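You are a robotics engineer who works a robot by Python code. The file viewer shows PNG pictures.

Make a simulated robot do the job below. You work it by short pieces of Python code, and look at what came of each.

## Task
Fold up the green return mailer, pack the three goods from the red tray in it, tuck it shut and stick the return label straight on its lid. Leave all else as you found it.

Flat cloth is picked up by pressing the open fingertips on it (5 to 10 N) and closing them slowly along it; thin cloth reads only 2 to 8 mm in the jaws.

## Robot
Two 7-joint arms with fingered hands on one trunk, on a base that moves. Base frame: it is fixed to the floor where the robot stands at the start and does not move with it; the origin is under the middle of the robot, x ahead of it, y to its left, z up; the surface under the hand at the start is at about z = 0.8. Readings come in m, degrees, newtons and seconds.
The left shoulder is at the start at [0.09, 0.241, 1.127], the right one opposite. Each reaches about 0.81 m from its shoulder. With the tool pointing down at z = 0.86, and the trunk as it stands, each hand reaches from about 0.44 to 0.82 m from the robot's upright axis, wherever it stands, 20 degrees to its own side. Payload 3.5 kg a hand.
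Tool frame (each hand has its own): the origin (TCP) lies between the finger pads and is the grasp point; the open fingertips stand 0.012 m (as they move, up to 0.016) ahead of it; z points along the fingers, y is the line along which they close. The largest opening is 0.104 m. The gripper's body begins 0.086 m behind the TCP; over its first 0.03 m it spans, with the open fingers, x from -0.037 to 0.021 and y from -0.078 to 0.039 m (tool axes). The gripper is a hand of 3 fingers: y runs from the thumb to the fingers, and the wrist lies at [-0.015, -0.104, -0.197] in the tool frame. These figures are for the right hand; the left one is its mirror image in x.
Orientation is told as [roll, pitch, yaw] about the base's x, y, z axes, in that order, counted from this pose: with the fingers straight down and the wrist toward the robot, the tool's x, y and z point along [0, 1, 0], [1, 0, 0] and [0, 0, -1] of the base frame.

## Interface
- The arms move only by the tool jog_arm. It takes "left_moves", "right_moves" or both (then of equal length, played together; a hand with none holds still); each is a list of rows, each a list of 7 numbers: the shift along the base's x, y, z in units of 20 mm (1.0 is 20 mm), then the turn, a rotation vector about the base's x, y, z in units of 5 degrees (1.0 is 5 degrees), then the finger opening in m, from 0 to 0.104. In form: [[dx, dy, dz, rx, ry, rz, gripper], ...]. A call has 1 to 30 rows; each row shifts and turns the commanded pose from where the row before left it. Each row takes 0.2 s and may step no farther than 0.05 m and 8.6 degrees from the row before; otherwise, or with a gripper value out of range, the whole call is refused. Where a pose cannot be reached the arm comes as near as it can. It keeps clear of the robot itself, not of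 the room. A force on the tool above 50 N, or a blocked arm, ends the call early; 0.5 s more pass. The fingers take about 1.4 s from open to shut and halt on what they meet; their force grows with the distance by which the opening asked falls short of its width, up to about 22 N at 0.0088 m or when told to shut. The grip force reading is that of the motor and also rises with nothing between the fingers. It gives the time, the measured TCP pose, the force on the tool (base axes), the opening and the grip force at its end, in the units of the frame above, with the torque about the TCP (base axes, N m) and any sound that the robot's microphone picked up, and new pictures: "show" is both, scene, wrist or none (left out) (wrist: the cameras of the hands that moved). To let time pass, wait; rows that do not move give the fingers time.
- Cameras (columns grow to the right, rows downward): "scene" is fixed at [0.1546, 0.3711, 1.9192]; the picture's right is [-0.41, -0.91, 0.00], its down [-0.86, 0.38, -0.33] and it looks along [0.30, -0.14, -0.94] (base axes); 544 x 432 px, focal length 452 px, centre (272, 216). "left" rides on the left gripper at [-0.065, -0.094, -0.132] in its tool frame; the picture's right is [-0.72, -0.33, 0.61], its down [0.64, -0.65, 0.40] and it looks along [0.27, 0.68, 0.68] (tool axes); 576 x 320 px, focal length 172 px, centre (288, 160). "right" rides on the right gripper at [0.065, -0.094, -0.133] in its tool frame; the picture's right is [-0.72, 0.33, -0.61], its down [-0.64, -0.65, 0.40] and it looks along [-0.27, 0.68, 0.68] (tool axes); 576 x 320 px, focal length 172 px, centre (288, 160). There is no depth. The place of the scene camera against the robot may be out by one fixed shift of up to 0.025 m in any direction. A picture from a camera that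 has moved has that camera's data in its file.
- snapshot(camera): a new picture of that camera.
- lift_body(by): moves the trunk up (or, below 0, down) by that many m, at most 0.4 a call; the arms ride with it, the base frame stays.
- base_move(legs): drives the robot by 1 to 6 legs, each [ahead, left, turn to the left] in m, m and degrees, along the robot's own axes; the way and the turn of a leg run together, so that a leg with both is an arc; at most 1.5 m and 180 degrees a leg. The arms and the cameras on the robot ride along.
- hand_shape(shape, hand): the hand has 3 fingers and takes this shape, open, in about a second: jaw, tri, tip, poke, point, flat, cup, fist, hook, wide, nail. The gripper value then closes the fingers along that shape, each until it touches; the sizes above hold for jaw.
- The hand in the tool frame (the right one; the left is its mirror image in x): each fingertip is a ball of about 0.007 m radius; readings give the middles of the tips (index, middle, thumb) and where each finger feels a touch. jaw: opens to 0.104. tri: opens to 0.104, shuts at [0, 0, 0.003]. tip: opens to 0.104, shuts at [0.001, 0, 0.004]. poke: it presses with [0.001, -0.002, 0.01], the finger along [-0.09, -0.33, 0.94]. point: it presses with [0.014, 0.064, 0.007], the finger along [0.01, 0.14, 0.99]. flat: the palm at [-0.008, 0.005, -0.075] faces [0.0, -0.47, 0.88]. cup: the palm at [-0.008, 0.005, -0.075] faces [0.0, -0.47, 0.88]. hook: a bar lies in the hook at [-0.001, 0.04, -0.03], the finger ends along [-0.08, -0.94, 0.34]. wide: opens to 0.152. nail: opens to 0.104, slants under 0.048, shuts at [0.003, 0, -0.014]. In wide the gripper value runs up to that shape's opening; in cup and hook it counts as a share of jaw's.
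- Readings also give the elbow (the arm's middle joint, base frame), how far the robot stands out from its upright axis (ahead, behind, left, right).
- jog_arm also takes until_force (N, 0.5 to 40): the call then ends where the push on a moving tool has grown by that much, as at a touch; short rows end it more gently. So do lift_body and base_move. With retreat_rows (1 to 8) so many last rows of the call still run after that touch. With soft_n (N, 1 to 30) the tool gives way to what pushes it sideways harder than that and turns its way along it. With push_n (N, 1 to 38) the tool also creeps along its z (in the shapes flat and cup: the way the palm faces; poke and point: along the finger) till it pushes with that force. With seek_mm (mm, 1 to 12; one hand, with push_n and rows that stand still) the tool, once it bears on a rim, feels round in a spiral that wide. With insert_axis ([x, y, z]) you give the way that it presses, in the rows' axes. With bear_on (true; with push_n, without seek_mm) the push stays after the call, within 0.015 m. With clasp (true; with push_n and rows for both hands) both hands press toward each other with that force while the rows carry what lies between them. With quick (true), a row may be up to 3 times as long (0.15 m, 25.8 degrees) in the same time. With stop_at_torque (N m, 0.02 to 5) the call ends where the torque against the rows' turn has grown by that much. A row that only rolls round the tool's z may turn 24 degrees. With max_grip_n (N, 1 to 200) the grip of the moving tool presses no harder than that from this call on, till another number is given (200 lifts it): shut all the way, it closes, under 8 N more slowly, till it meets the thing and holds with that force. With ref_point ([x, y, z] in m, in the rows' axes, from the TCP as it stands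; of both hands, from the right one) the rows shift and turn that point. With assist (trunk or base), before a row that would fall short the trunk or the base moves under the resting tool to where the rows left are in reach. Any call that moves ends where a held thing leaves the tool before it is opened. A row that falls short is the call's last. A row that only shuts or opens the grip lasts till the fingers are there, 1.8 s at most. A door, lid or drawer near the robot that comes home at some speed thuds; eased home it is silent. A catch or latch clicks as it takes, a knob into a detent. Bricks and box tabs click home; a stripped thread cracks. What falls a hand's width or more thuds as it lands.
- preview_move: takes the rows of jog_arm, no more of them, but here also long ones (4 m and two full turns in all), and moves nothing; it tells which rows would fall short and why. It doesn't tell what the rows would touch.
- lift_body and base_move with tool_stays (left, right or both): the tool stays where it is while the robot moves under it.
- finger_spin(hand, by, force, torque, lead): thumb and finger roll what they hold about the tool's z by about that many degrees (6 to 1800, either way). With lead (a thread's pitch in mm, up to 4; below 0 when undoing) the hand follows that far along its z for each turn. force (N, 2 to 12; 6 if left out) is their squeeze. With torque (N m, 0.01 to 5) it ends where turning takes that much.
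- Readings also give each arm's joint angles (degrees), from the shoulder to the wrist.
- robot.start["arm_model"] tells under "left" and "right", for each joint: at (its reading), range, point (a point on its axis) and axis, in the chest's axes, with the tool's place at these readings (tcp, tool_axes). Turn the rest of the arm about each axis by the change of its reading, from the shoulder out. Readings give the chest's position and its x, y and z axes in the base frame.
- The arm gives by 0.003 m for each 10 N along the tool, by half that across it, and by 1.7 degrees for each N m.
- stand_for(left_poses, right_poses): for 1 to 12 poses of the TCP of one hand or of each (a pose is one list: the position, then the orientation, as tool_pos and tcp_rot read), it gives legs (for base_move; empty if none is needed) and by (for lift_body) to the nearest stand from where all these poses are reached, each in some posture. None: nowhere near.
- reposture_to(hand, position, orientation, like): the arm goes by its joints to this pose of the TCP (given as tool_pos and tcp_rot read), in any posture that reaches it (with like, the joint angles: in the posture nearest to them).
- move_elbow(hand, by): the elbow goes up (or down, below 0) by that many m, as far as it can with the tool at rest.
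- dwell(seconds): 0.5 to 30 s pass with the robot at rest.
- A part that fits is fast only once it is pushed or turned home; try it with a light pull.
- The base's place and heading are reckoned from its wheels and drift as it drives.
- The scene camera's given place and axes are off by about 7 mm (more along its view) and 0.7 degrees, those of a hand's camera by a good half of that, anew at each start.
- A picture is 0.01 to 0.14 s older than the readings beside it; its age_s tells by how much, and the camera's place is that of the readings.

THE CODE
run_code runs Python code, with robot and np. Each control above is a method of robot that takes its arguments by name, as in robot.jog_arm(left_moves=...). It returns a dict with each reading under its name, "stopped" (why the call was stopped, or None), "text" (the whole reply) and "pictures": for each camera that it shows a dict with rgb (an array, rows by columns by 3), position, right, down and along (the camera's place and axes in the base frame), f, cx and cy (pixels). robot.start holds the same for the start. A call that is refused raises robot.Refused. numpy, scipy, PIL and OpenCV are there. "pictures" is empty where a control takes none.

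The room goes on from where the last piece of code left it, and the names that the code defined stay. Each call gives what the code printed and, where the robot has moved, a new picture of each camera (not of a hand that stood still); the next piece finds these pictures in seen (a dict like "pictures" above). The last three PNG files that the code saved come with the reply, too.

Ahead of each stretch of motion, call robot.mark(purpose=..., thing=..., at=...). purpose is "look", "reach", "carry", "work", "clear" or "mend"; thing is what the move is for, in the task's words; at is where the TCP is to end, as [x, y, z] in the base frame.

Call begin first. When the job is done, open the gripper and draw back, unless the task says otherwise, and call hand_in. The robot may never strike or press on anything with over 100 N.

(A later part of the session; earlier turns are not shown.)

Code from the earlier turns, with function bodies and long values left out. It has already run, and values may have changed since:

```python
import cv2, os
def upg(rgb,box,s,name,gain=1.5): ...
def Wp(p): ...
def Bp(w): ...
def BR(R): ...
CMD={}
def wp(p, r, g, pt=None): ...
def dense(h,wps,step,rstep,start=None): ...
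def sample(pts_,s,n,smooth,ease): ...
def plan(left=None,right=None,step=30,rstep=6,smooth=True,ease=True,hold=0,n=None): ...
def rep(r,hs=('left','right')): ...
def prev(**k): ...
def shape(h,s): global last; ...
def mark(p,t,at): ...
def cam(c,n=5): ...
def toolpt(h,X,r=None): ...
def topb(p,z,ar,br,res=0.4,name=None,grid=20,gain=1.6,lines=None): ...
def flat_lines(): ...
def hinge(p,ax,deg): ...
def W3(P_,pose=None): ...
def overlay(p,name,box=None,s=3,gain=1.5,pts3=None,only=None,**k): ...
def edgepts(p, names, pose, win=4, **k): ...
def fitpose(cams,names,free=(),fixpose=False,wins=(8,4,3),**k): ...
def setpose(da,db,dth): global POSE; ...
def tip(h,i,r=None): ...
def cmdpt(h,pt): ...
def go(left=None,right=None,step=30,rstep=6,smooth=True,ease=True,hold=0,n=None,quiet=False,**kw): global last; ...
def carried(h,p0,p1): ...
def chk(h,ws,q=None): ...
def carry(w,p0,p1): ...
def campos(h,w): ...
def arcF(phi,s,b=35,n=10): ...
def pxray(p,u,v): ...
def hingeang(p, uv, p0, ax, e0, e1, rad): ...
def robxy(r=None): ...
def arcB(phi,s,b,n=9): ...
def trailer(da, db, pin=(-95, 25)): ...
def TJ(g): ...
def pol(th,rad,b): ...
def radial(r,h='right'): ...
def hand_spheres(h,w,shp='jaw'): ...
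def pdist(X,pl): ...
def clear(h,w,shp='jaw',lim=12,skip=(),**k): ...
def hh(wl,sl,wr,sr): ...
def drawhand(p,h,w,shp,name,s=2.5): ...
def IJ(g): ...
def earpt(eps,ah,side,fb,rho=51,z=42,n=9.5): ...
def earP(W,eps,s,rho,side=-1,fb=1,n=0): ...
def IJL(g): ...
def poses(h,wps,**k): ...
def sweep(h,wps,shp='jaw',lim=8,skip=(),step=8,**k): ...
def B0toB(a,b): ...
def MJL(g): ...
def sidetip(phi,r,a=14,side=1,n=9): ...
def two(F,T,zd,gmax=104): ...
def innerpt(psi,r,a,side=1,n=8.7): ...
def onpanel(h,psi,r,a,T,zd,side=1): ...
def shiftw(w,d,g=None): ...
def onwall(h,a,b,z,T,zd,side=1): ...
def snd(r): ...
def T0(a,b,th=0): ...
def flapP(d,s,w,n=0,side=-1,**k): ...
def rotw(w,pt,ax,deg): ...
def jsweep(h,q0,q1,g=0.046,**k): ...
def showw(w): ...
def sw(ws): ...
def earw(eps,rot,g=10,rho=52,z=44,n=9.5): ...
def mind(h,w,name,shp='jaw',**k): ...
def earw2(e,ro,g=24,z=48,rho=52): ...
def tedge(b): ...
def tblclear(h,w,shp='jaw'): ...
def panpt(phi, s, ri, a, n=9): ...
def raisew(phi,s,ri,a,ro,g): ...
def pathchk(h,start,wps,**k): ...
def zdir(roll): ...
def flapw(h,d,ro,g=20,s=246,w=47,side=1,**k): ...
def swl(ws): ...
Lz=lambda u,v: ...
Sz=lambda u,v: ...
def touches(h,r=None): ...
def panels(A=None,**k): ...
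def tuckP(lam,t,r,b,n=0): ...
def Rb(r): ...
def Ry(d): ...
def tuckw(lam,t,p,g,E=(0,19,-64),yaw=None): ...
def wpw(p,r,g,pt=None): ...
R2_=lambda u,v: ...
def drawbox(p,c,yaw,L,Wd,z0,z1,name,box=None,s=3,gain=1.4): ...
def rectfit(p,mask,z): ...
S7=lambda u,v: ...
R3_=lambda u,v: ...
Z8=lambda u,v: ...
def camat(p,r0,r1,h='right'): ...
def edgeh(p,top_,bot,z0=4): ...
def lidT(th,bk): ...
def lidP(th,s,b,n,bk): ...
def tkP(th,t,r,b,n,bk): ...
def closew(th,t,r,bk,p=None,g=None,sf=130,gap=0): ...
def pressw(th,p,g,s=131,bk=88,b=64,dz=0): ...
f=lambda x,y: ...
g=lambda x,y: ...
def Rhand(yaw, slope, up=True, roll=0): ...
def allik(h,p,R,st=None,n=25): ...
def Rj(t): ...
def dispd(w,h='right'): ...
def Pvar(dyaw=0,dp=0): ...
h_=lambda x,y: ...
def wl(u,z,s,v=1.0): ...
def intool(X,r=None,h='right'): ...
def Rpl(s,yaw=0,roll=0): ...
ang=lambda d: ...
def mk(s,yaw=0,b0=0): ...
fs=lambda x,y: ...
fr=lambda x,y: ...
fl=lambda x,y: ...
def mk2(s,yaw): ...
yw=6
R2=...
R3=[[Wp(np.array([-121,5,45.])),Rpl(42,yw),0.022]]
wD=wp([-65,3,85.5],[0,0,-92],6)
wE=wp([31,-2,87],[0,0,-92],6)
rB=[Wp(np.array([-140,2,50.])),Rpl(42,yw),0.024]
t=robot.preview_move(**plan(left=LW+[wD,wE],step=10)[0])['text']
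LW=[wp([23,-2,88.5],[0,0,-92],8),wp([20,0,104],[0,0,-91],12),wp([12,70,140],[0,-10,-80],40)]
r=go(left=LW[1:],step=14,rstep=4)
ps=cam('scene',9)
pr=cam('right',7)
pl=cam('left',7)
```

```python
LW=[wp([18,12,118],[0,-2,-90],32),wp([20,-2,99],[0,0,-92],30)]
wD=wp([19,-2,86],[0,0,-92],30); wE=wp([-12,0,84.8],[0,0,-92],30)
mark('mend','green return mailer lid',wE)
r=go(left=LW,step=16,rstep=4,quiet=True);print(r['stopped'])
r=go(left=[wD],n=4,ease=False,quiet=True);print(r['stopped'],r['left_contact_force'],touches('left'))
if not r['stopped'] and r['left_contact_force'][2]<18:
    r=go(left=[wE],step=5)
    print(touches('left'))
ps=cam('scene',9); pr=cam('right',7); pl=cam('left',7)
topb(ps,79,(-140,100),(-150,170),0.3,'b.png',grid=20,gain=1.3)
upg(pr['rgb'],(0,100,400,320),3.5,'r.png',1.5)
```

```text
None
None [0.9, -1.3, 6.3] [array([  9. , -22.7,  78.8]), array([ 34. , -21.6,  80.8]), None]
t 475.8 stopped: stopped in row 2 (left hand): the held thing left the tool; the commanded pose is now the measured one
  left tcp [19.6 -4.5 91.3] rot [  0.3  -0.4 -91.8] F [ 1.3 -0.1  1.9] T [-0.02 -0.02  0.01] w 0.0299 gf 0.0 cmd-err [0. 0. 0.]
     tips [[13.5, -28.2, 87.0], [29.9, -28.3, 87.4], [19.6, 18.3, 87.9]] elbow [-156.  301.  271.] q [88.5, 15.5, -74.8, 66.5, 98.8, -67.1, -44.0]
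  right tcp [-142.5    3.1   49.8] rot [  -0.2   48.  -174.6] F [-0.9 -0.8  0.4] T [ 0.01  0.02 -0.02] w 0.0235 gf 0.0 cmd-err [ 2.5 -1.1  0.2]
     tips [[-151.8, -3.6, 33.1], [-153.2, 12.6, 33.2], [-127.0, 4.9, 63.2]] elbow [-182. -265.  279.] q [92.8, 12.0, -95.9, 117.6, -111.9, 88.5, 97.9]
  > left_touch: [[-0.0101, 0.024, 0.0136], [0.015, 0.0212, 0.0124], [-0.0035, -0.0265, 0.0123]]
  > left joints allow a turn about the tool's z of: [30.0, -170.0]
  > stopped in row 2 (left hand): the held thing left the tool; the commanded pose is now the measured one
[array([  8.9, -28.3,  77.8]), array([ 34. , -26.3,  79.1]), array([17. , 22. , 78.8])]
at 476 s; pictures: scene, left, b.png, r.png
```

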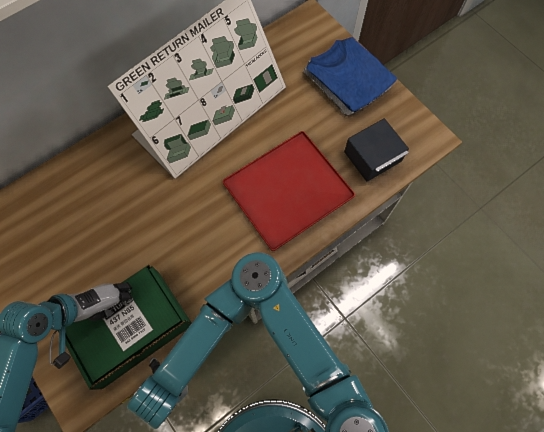

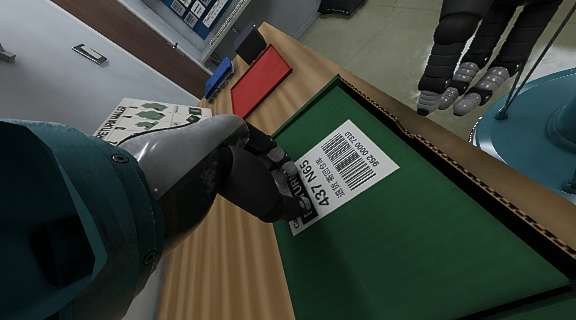

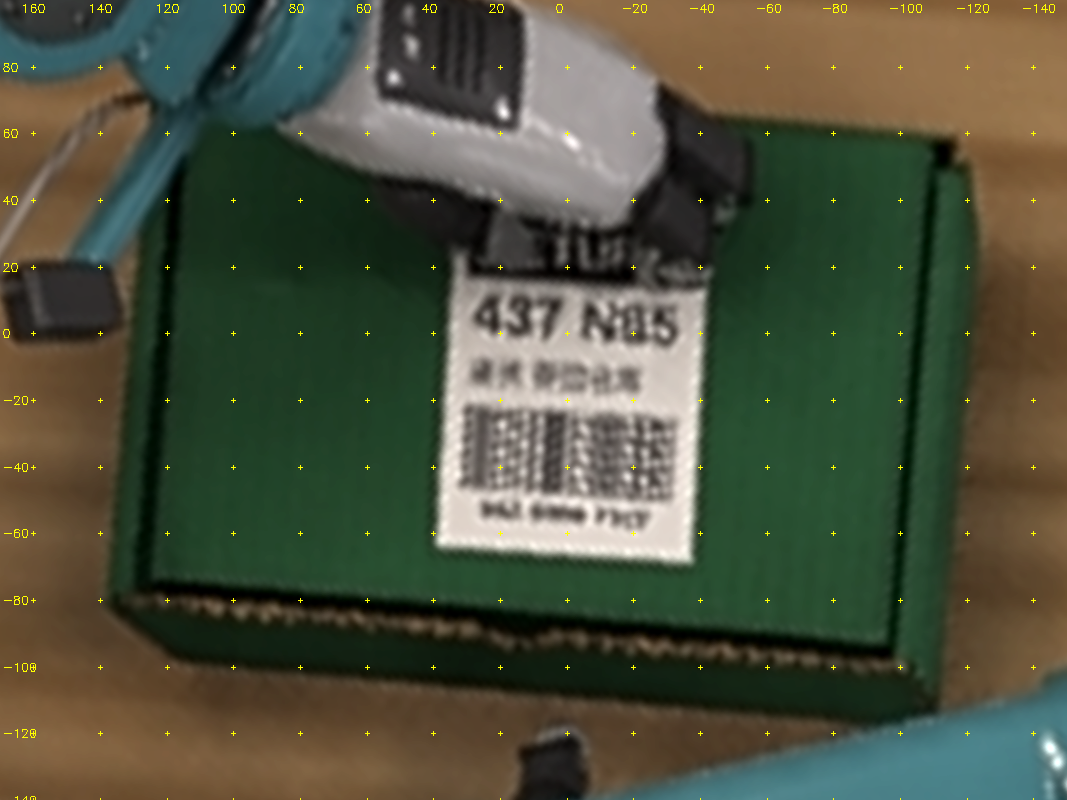

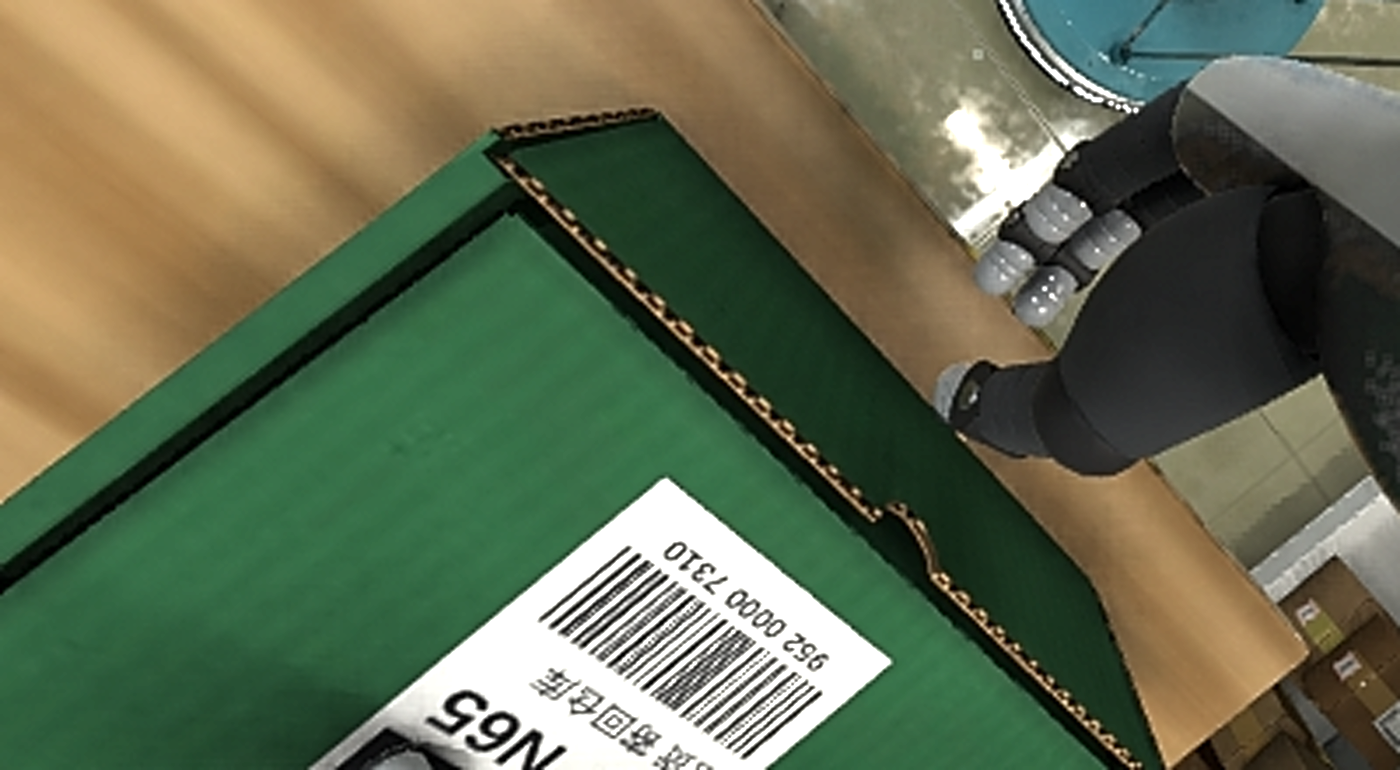

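```python
wD=wp([19,-2,84.5],[0,0,-92],30); wE=wp([-12,0,83.5],[0,0,-92],30)
mark('mend','green return mailer lid',wE)
r=go(left=[wD,wE],step=4,ease=False,smooth=False)
print(touches('left'))
ps=cam('scene',9); pr=cam('right',7); pl=cam('left',7)
topb(ps,79,(-140,100),(-150,170),0.3,'b.png',grid=20,gain=1.3)
upg(pr['rgb'],(0,100,400,320),3.5,'r.png',1.5)
```

```text
t 478.3 stopped: None
  left tcp [-7.5 -0.2 91.9] rot [  0.6  -0.2 -91.8] F [ 5.5  0.2 16.4] T [ 0.36 -0.03 -0.1 ] w 0.0306 gf 0.1 cmd-err [-4.5  0.2 -8.4]
     tips [[-13.5, -21.8, 88.0], [2.4, -22.3, 88.9], [-7.6, 22.6, 88.6]] elbow [-161.  327.  260.] q [87.4, 19.9, -75.3, 77.4, 96.1, -65.6, -37.3]
  right tcp [-142.8    3.1   50. ] rot [  -0.2   48.1 -174.5] F [-0.4  0.7 -0.4] T [-0.03  0.03  0.01] w 0.0235 gf 0.1 cmd-err [ 2.8 -1.1  0. ]
     tips [[-152.1, -3.6, 33.3], [-153.5, 12.5, 33.4], [-127.3, 4.9, 63.4]] elbow [-186. -267.  281.] q [92.7, 12.0, -95.9, 117.6, -111.9, 88.5, 97.8]
  > left_touch: [-, [0.015, 0.0194, 0.0115], [-0.0038, -0.0267, 0.0122]]
  > left joints allow a turn about the tool's z of: [50.0, -190.0]
[None, array([  7. , -20.1,  80.6]), array([-10.3,  26.6,  79.6])]
at 478 s; pictures: scene, left, b.png, r.png
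```

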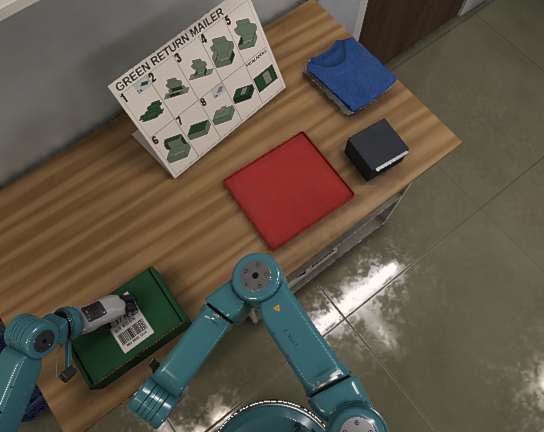

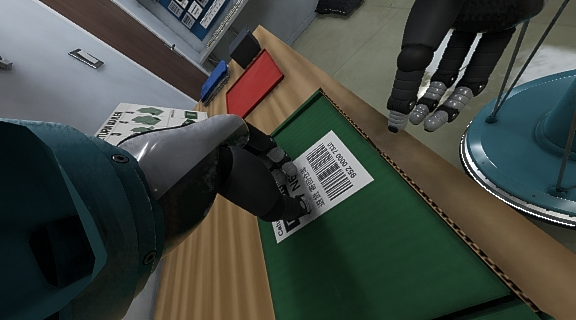

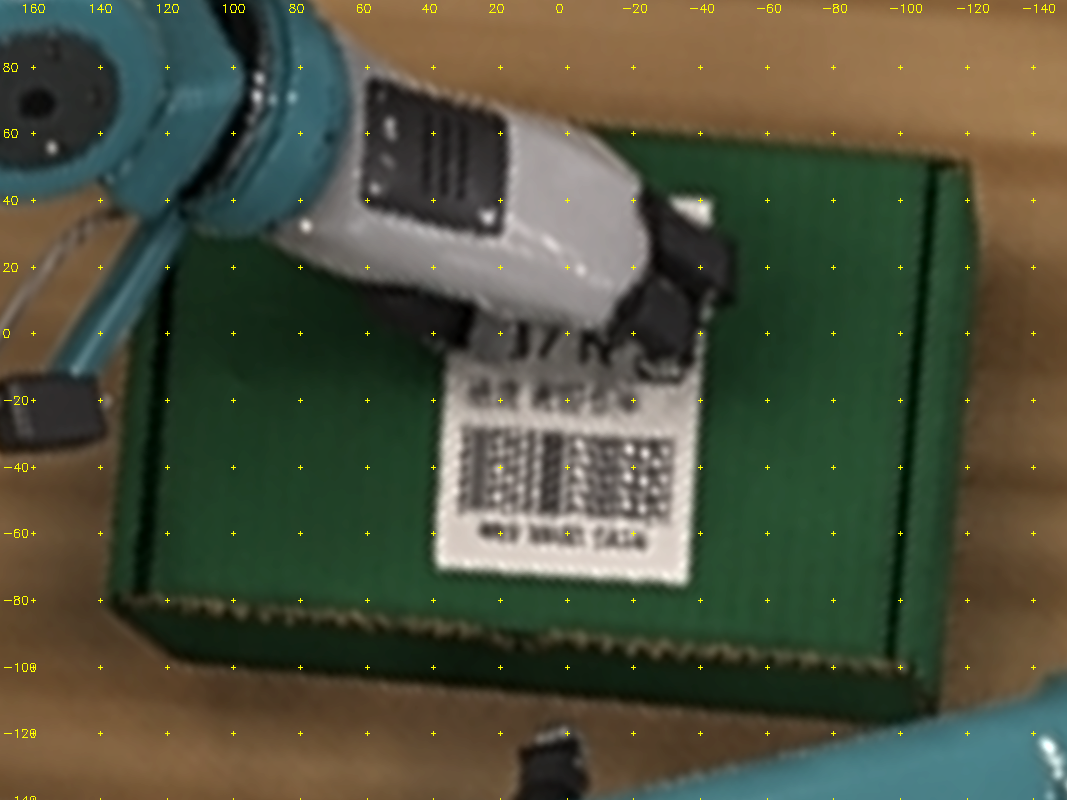

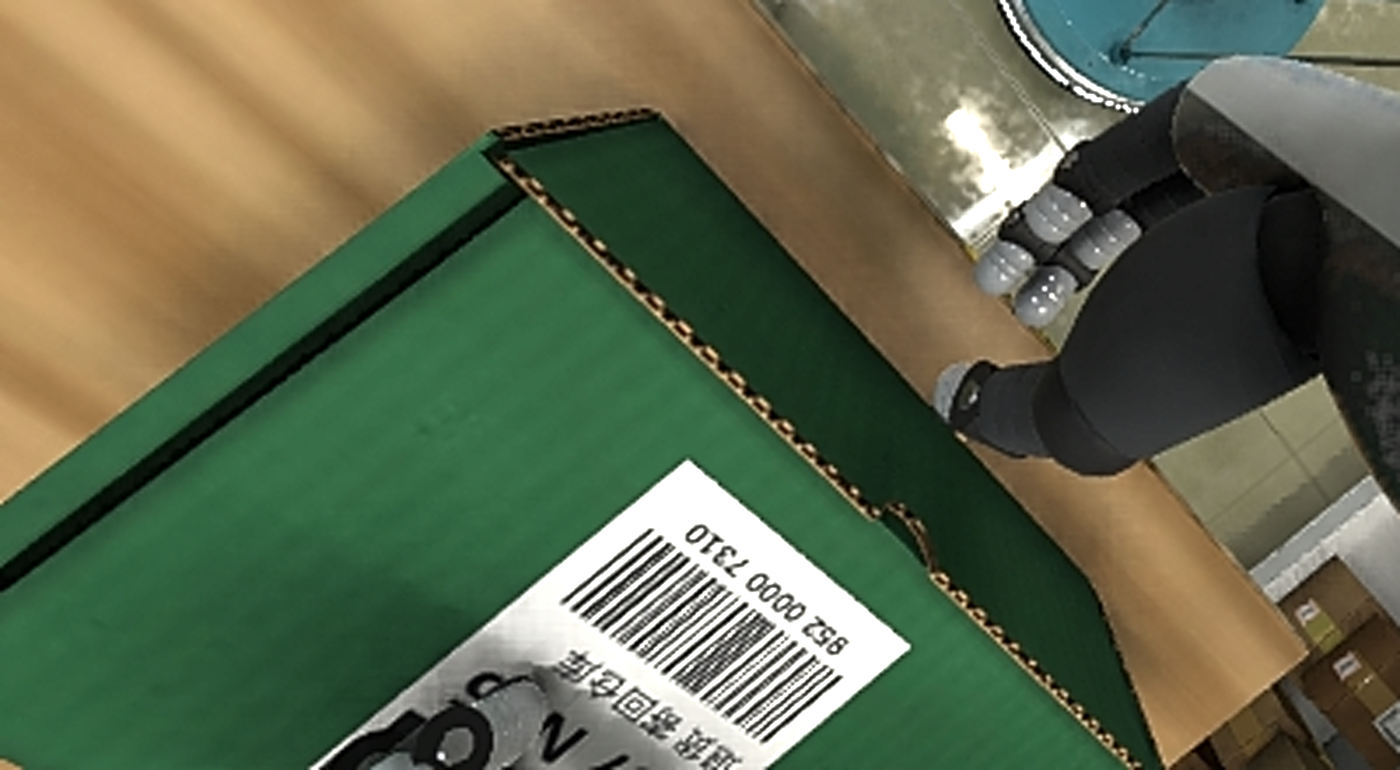

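```python
LW=[wp([-9,0,103],[0,0,-92],33),wp([-14,30,140],[0,-5,-85],50),wp([-50,170,185],[0,-20,-62],84),wp([-80,270,200],[0,-28,-45],104)]
RW=[[Wp(np.array([-160,-15,70.])),Rpl(43,6),0.032],[Wp(np.array([-168,-100,125.])),Rpl(45,4),0.055],[Wp(np.array([-150,-240,165.])),Rpl(45,0),0.085],[Wp(np.array([-135,-350,175.])),Rpl(45,-4),0.104]]
m,_=plan(left=LW,right=RW,step=24,rstep=4)
t=robot.preview_move(**m)['text'];print(len(m['left_moves']),t)
print([np.round(Bp(w[0])).tolist() for w in poses('left',LW,step=12,rstep=4)[:5]])
if t.startswith('every row'):
    mark('clear','green return mailer',LW[-1])
    r=go(left=LW,right=RW,step=24,rstep=4)
ps=cam('scene',9); pr=cam('right',7); pl=cam('left',7)
topb(ps,79,(-140,100),(-150,170),0.3,'b.png',grid=20,gain=1.3)
upg(np.concatenate([robot.start['pictures']['scene']['rgb'],ps['rgb']],1),(0,0,1088,432),1.6,'s.png',1.2)
upg(pl['rgb'],(200,0,576,320),3.3,'l.png',1.5)
```

```text
17 every row is in reach
left fingertips at the last pose, as now bent (base frame): [[0.286, 0.849, 1.006], [0.294, 0.863, 1.006], [0.253, 0.873, 0.986]]
right fingertips at the last pose, as now bent (base frame): [[0.39, 0.248, 0.959], [0.387, 0.264, 0.959], [0.415, 0.26, 0.987]]
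[[-11.0, -0.0, 90.0], [-9.0, -0.0, 98.0], [-9.0, 0.0, 106.0], [-9.0, 4.0, 114.0], [-10.0, 10.0, 123.0]]
t 482.2 stopped: None
  left tcp [-80.4 269.9 200.5] rot [  0.2 -28.2 -45.3] F [ 0.3 -0.2  0. ] T [-0.02 -0.    0.03] w 0.1007 gf 0.1 cmd-err [ 0.4  0.1 -0.5]
     tips [[-47.2, 228.8, 224.9], [-35.1, 239.7, 224.9], [-116.6, 306.5, 172.0]] elbow [-435.  568.  344.] q [69.3, 96.1, -60.6, 131.8, 104.1, -21.6, -14.8]
  right tcp [-136.7 -347.1  174.7] rot [ -0.2  44.9 175.4] F [-0.9  0.5  0.5] T [-0.01 -0.02  0.02] w 0.0975 gf 0.2 cmd-err [ 1.7 -2.9  0.3]
     tips [[-172.7, -350.5, 133.5], [-174.6, -332.8, 130.7], [-92.9, -350.8, 216.7]] elbow [-409. -511.  333.] q [100.2, 78.2, -75.5, 127.7, -87.9, 95.6, 50.6]
  > left joints allow a turn about the tool's z of: [0.0, 0.0]
  > right joints allow a turn about the tool's z of: [150.0, -60.0]
at 491 s; pictures: scene, right, left, b.png, s.png, l.png
```

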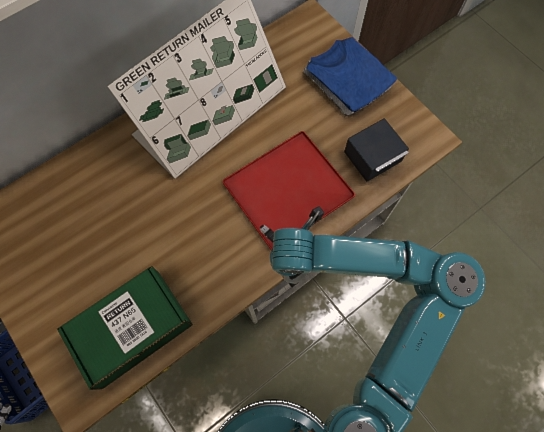

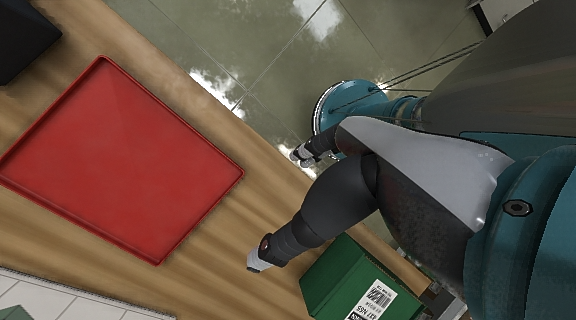

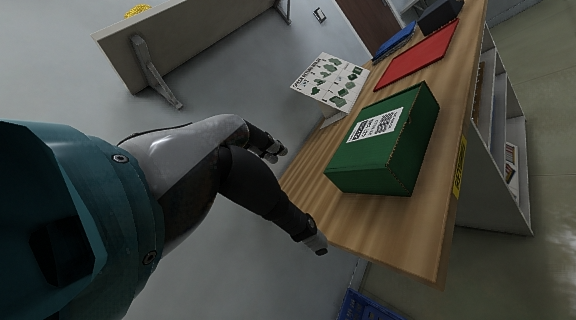

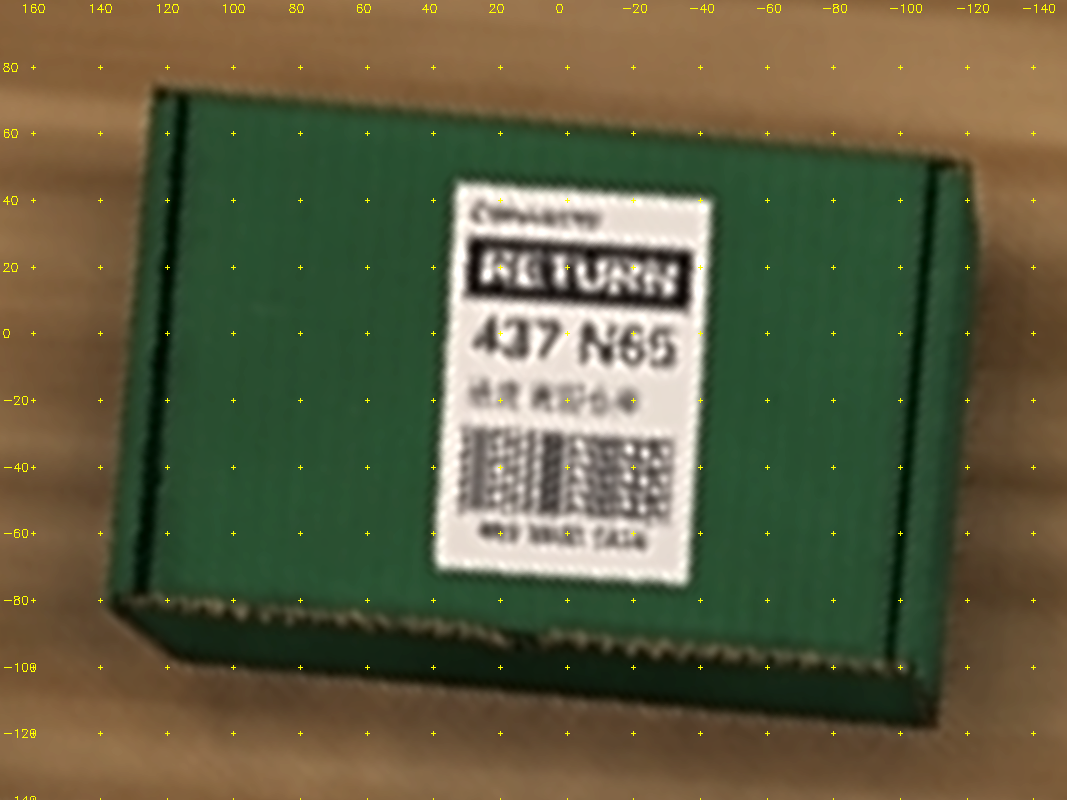

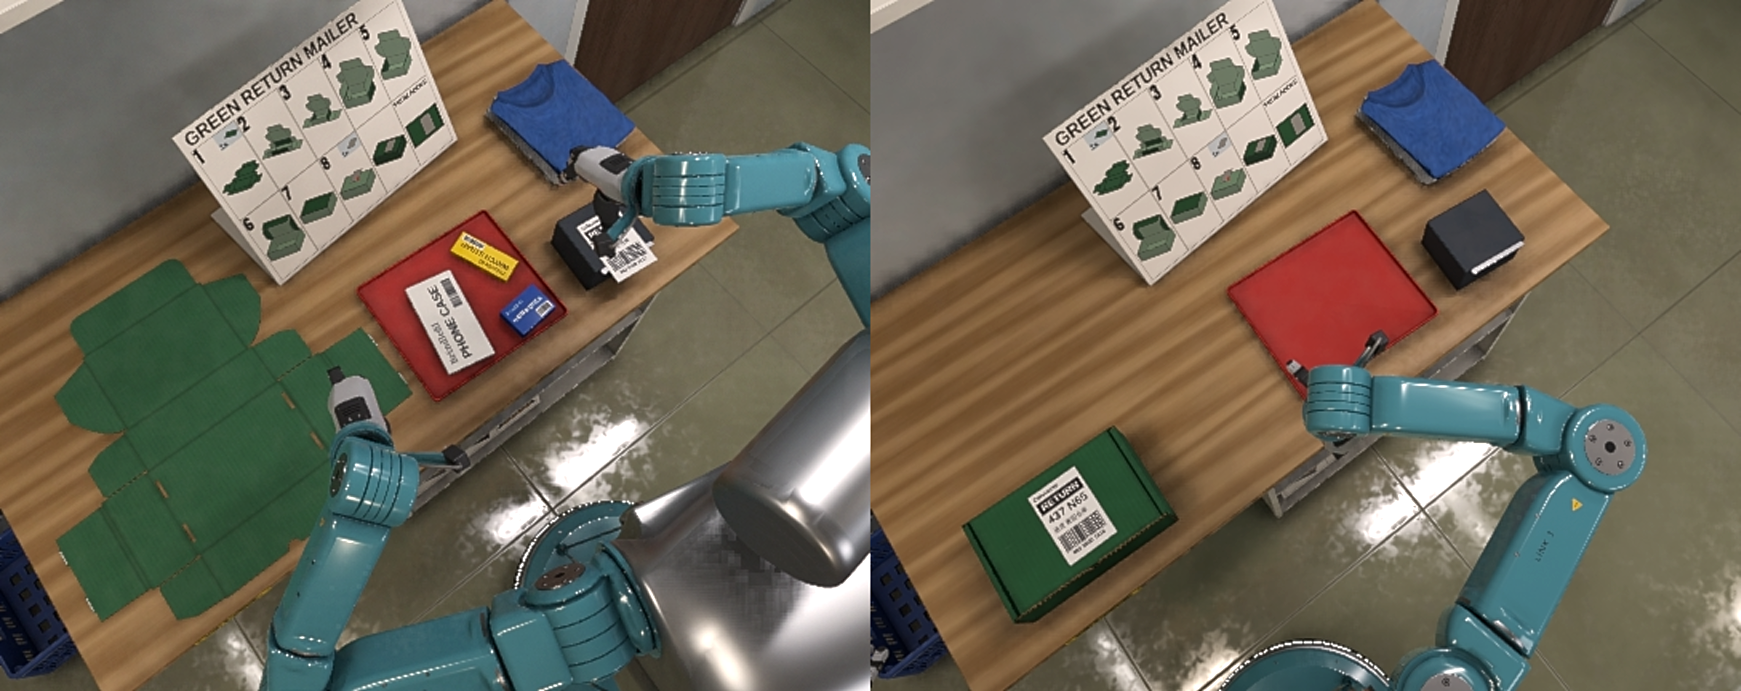

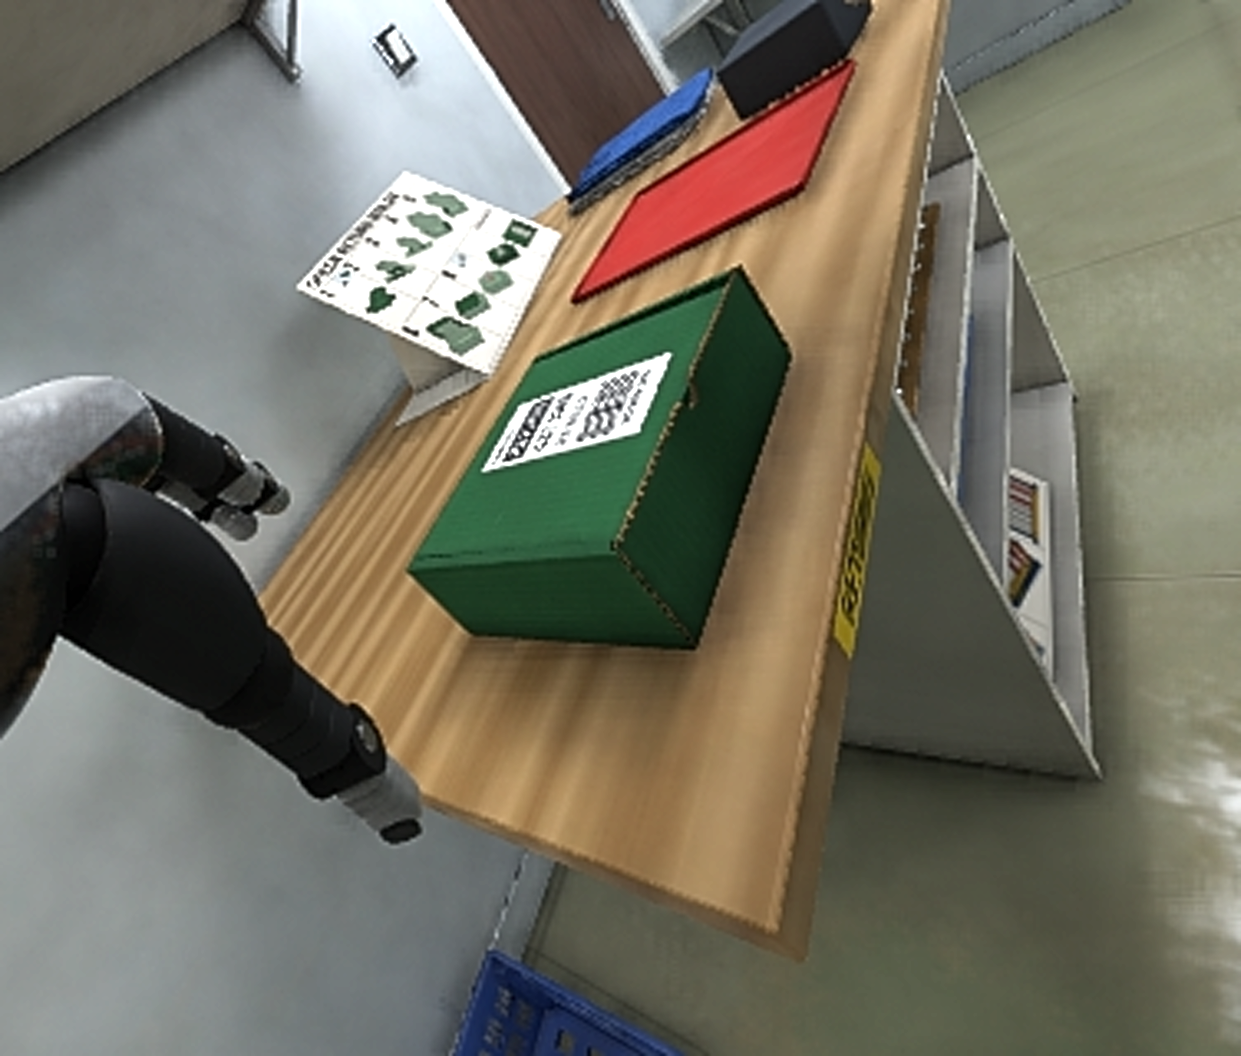

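```python
ps2=cam('scene',9)
d=np.abs(ps2['rgb'].astype(float)-ps['rgb'].astype(float)).mean(2)
print('box area diff',d[260:395,50:200].max().round(1),'all',d.max().round(1))
im=topb(ps2,79,(-140,100),(-150,170),0.3,None,grid=1000,gain=1.0)
mk_=(cv2.GaussianBlur(im[...,2],(0,0),2)>110).astype(np.uint8); mk_[:,:400]=0; mk_[:,760:]=0; mk_[:150]=0; mk_[610:]=0
c=max(cv2.findContours(mk_,cv2.RETR_EXTERNAL,cv2.CHAIN_APPROX_NONE)[0],key=cv2.contourArea); print('label',cv2.minAreaRect(c))
gm=((im[...,1].astype(int)-im[...,0])>12)
xs=np.arange(220,900,10); ys=[np.argmax(gm[30:,x])+30 for x in xs]; print('box back edge deg',np.degrees(np.arctan(np.polyfit(xs,ys,1)[0])).round(2))
upg(ps2['rgb'],(45,255,205,400),6.5,'s.png',1.4)
```

```text
box area diff 2.7 all 16.7
label ((572.17431640625, 383.2421875), (256.33319091796875, 386.4532775878906), 3.410945177078247)
box back edge deg 5.07
at 496 s; pictures: s.png
```

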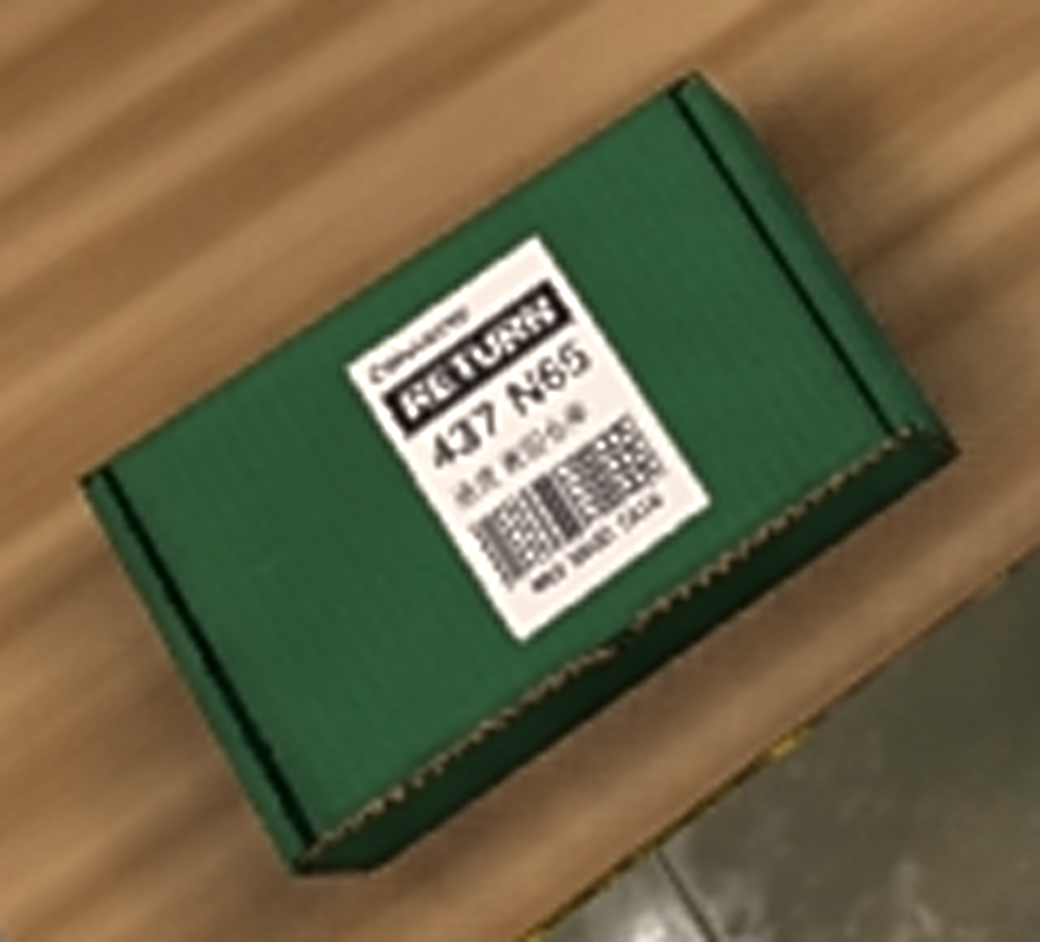

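Request:
hand_in()

```text
Handed in.
```

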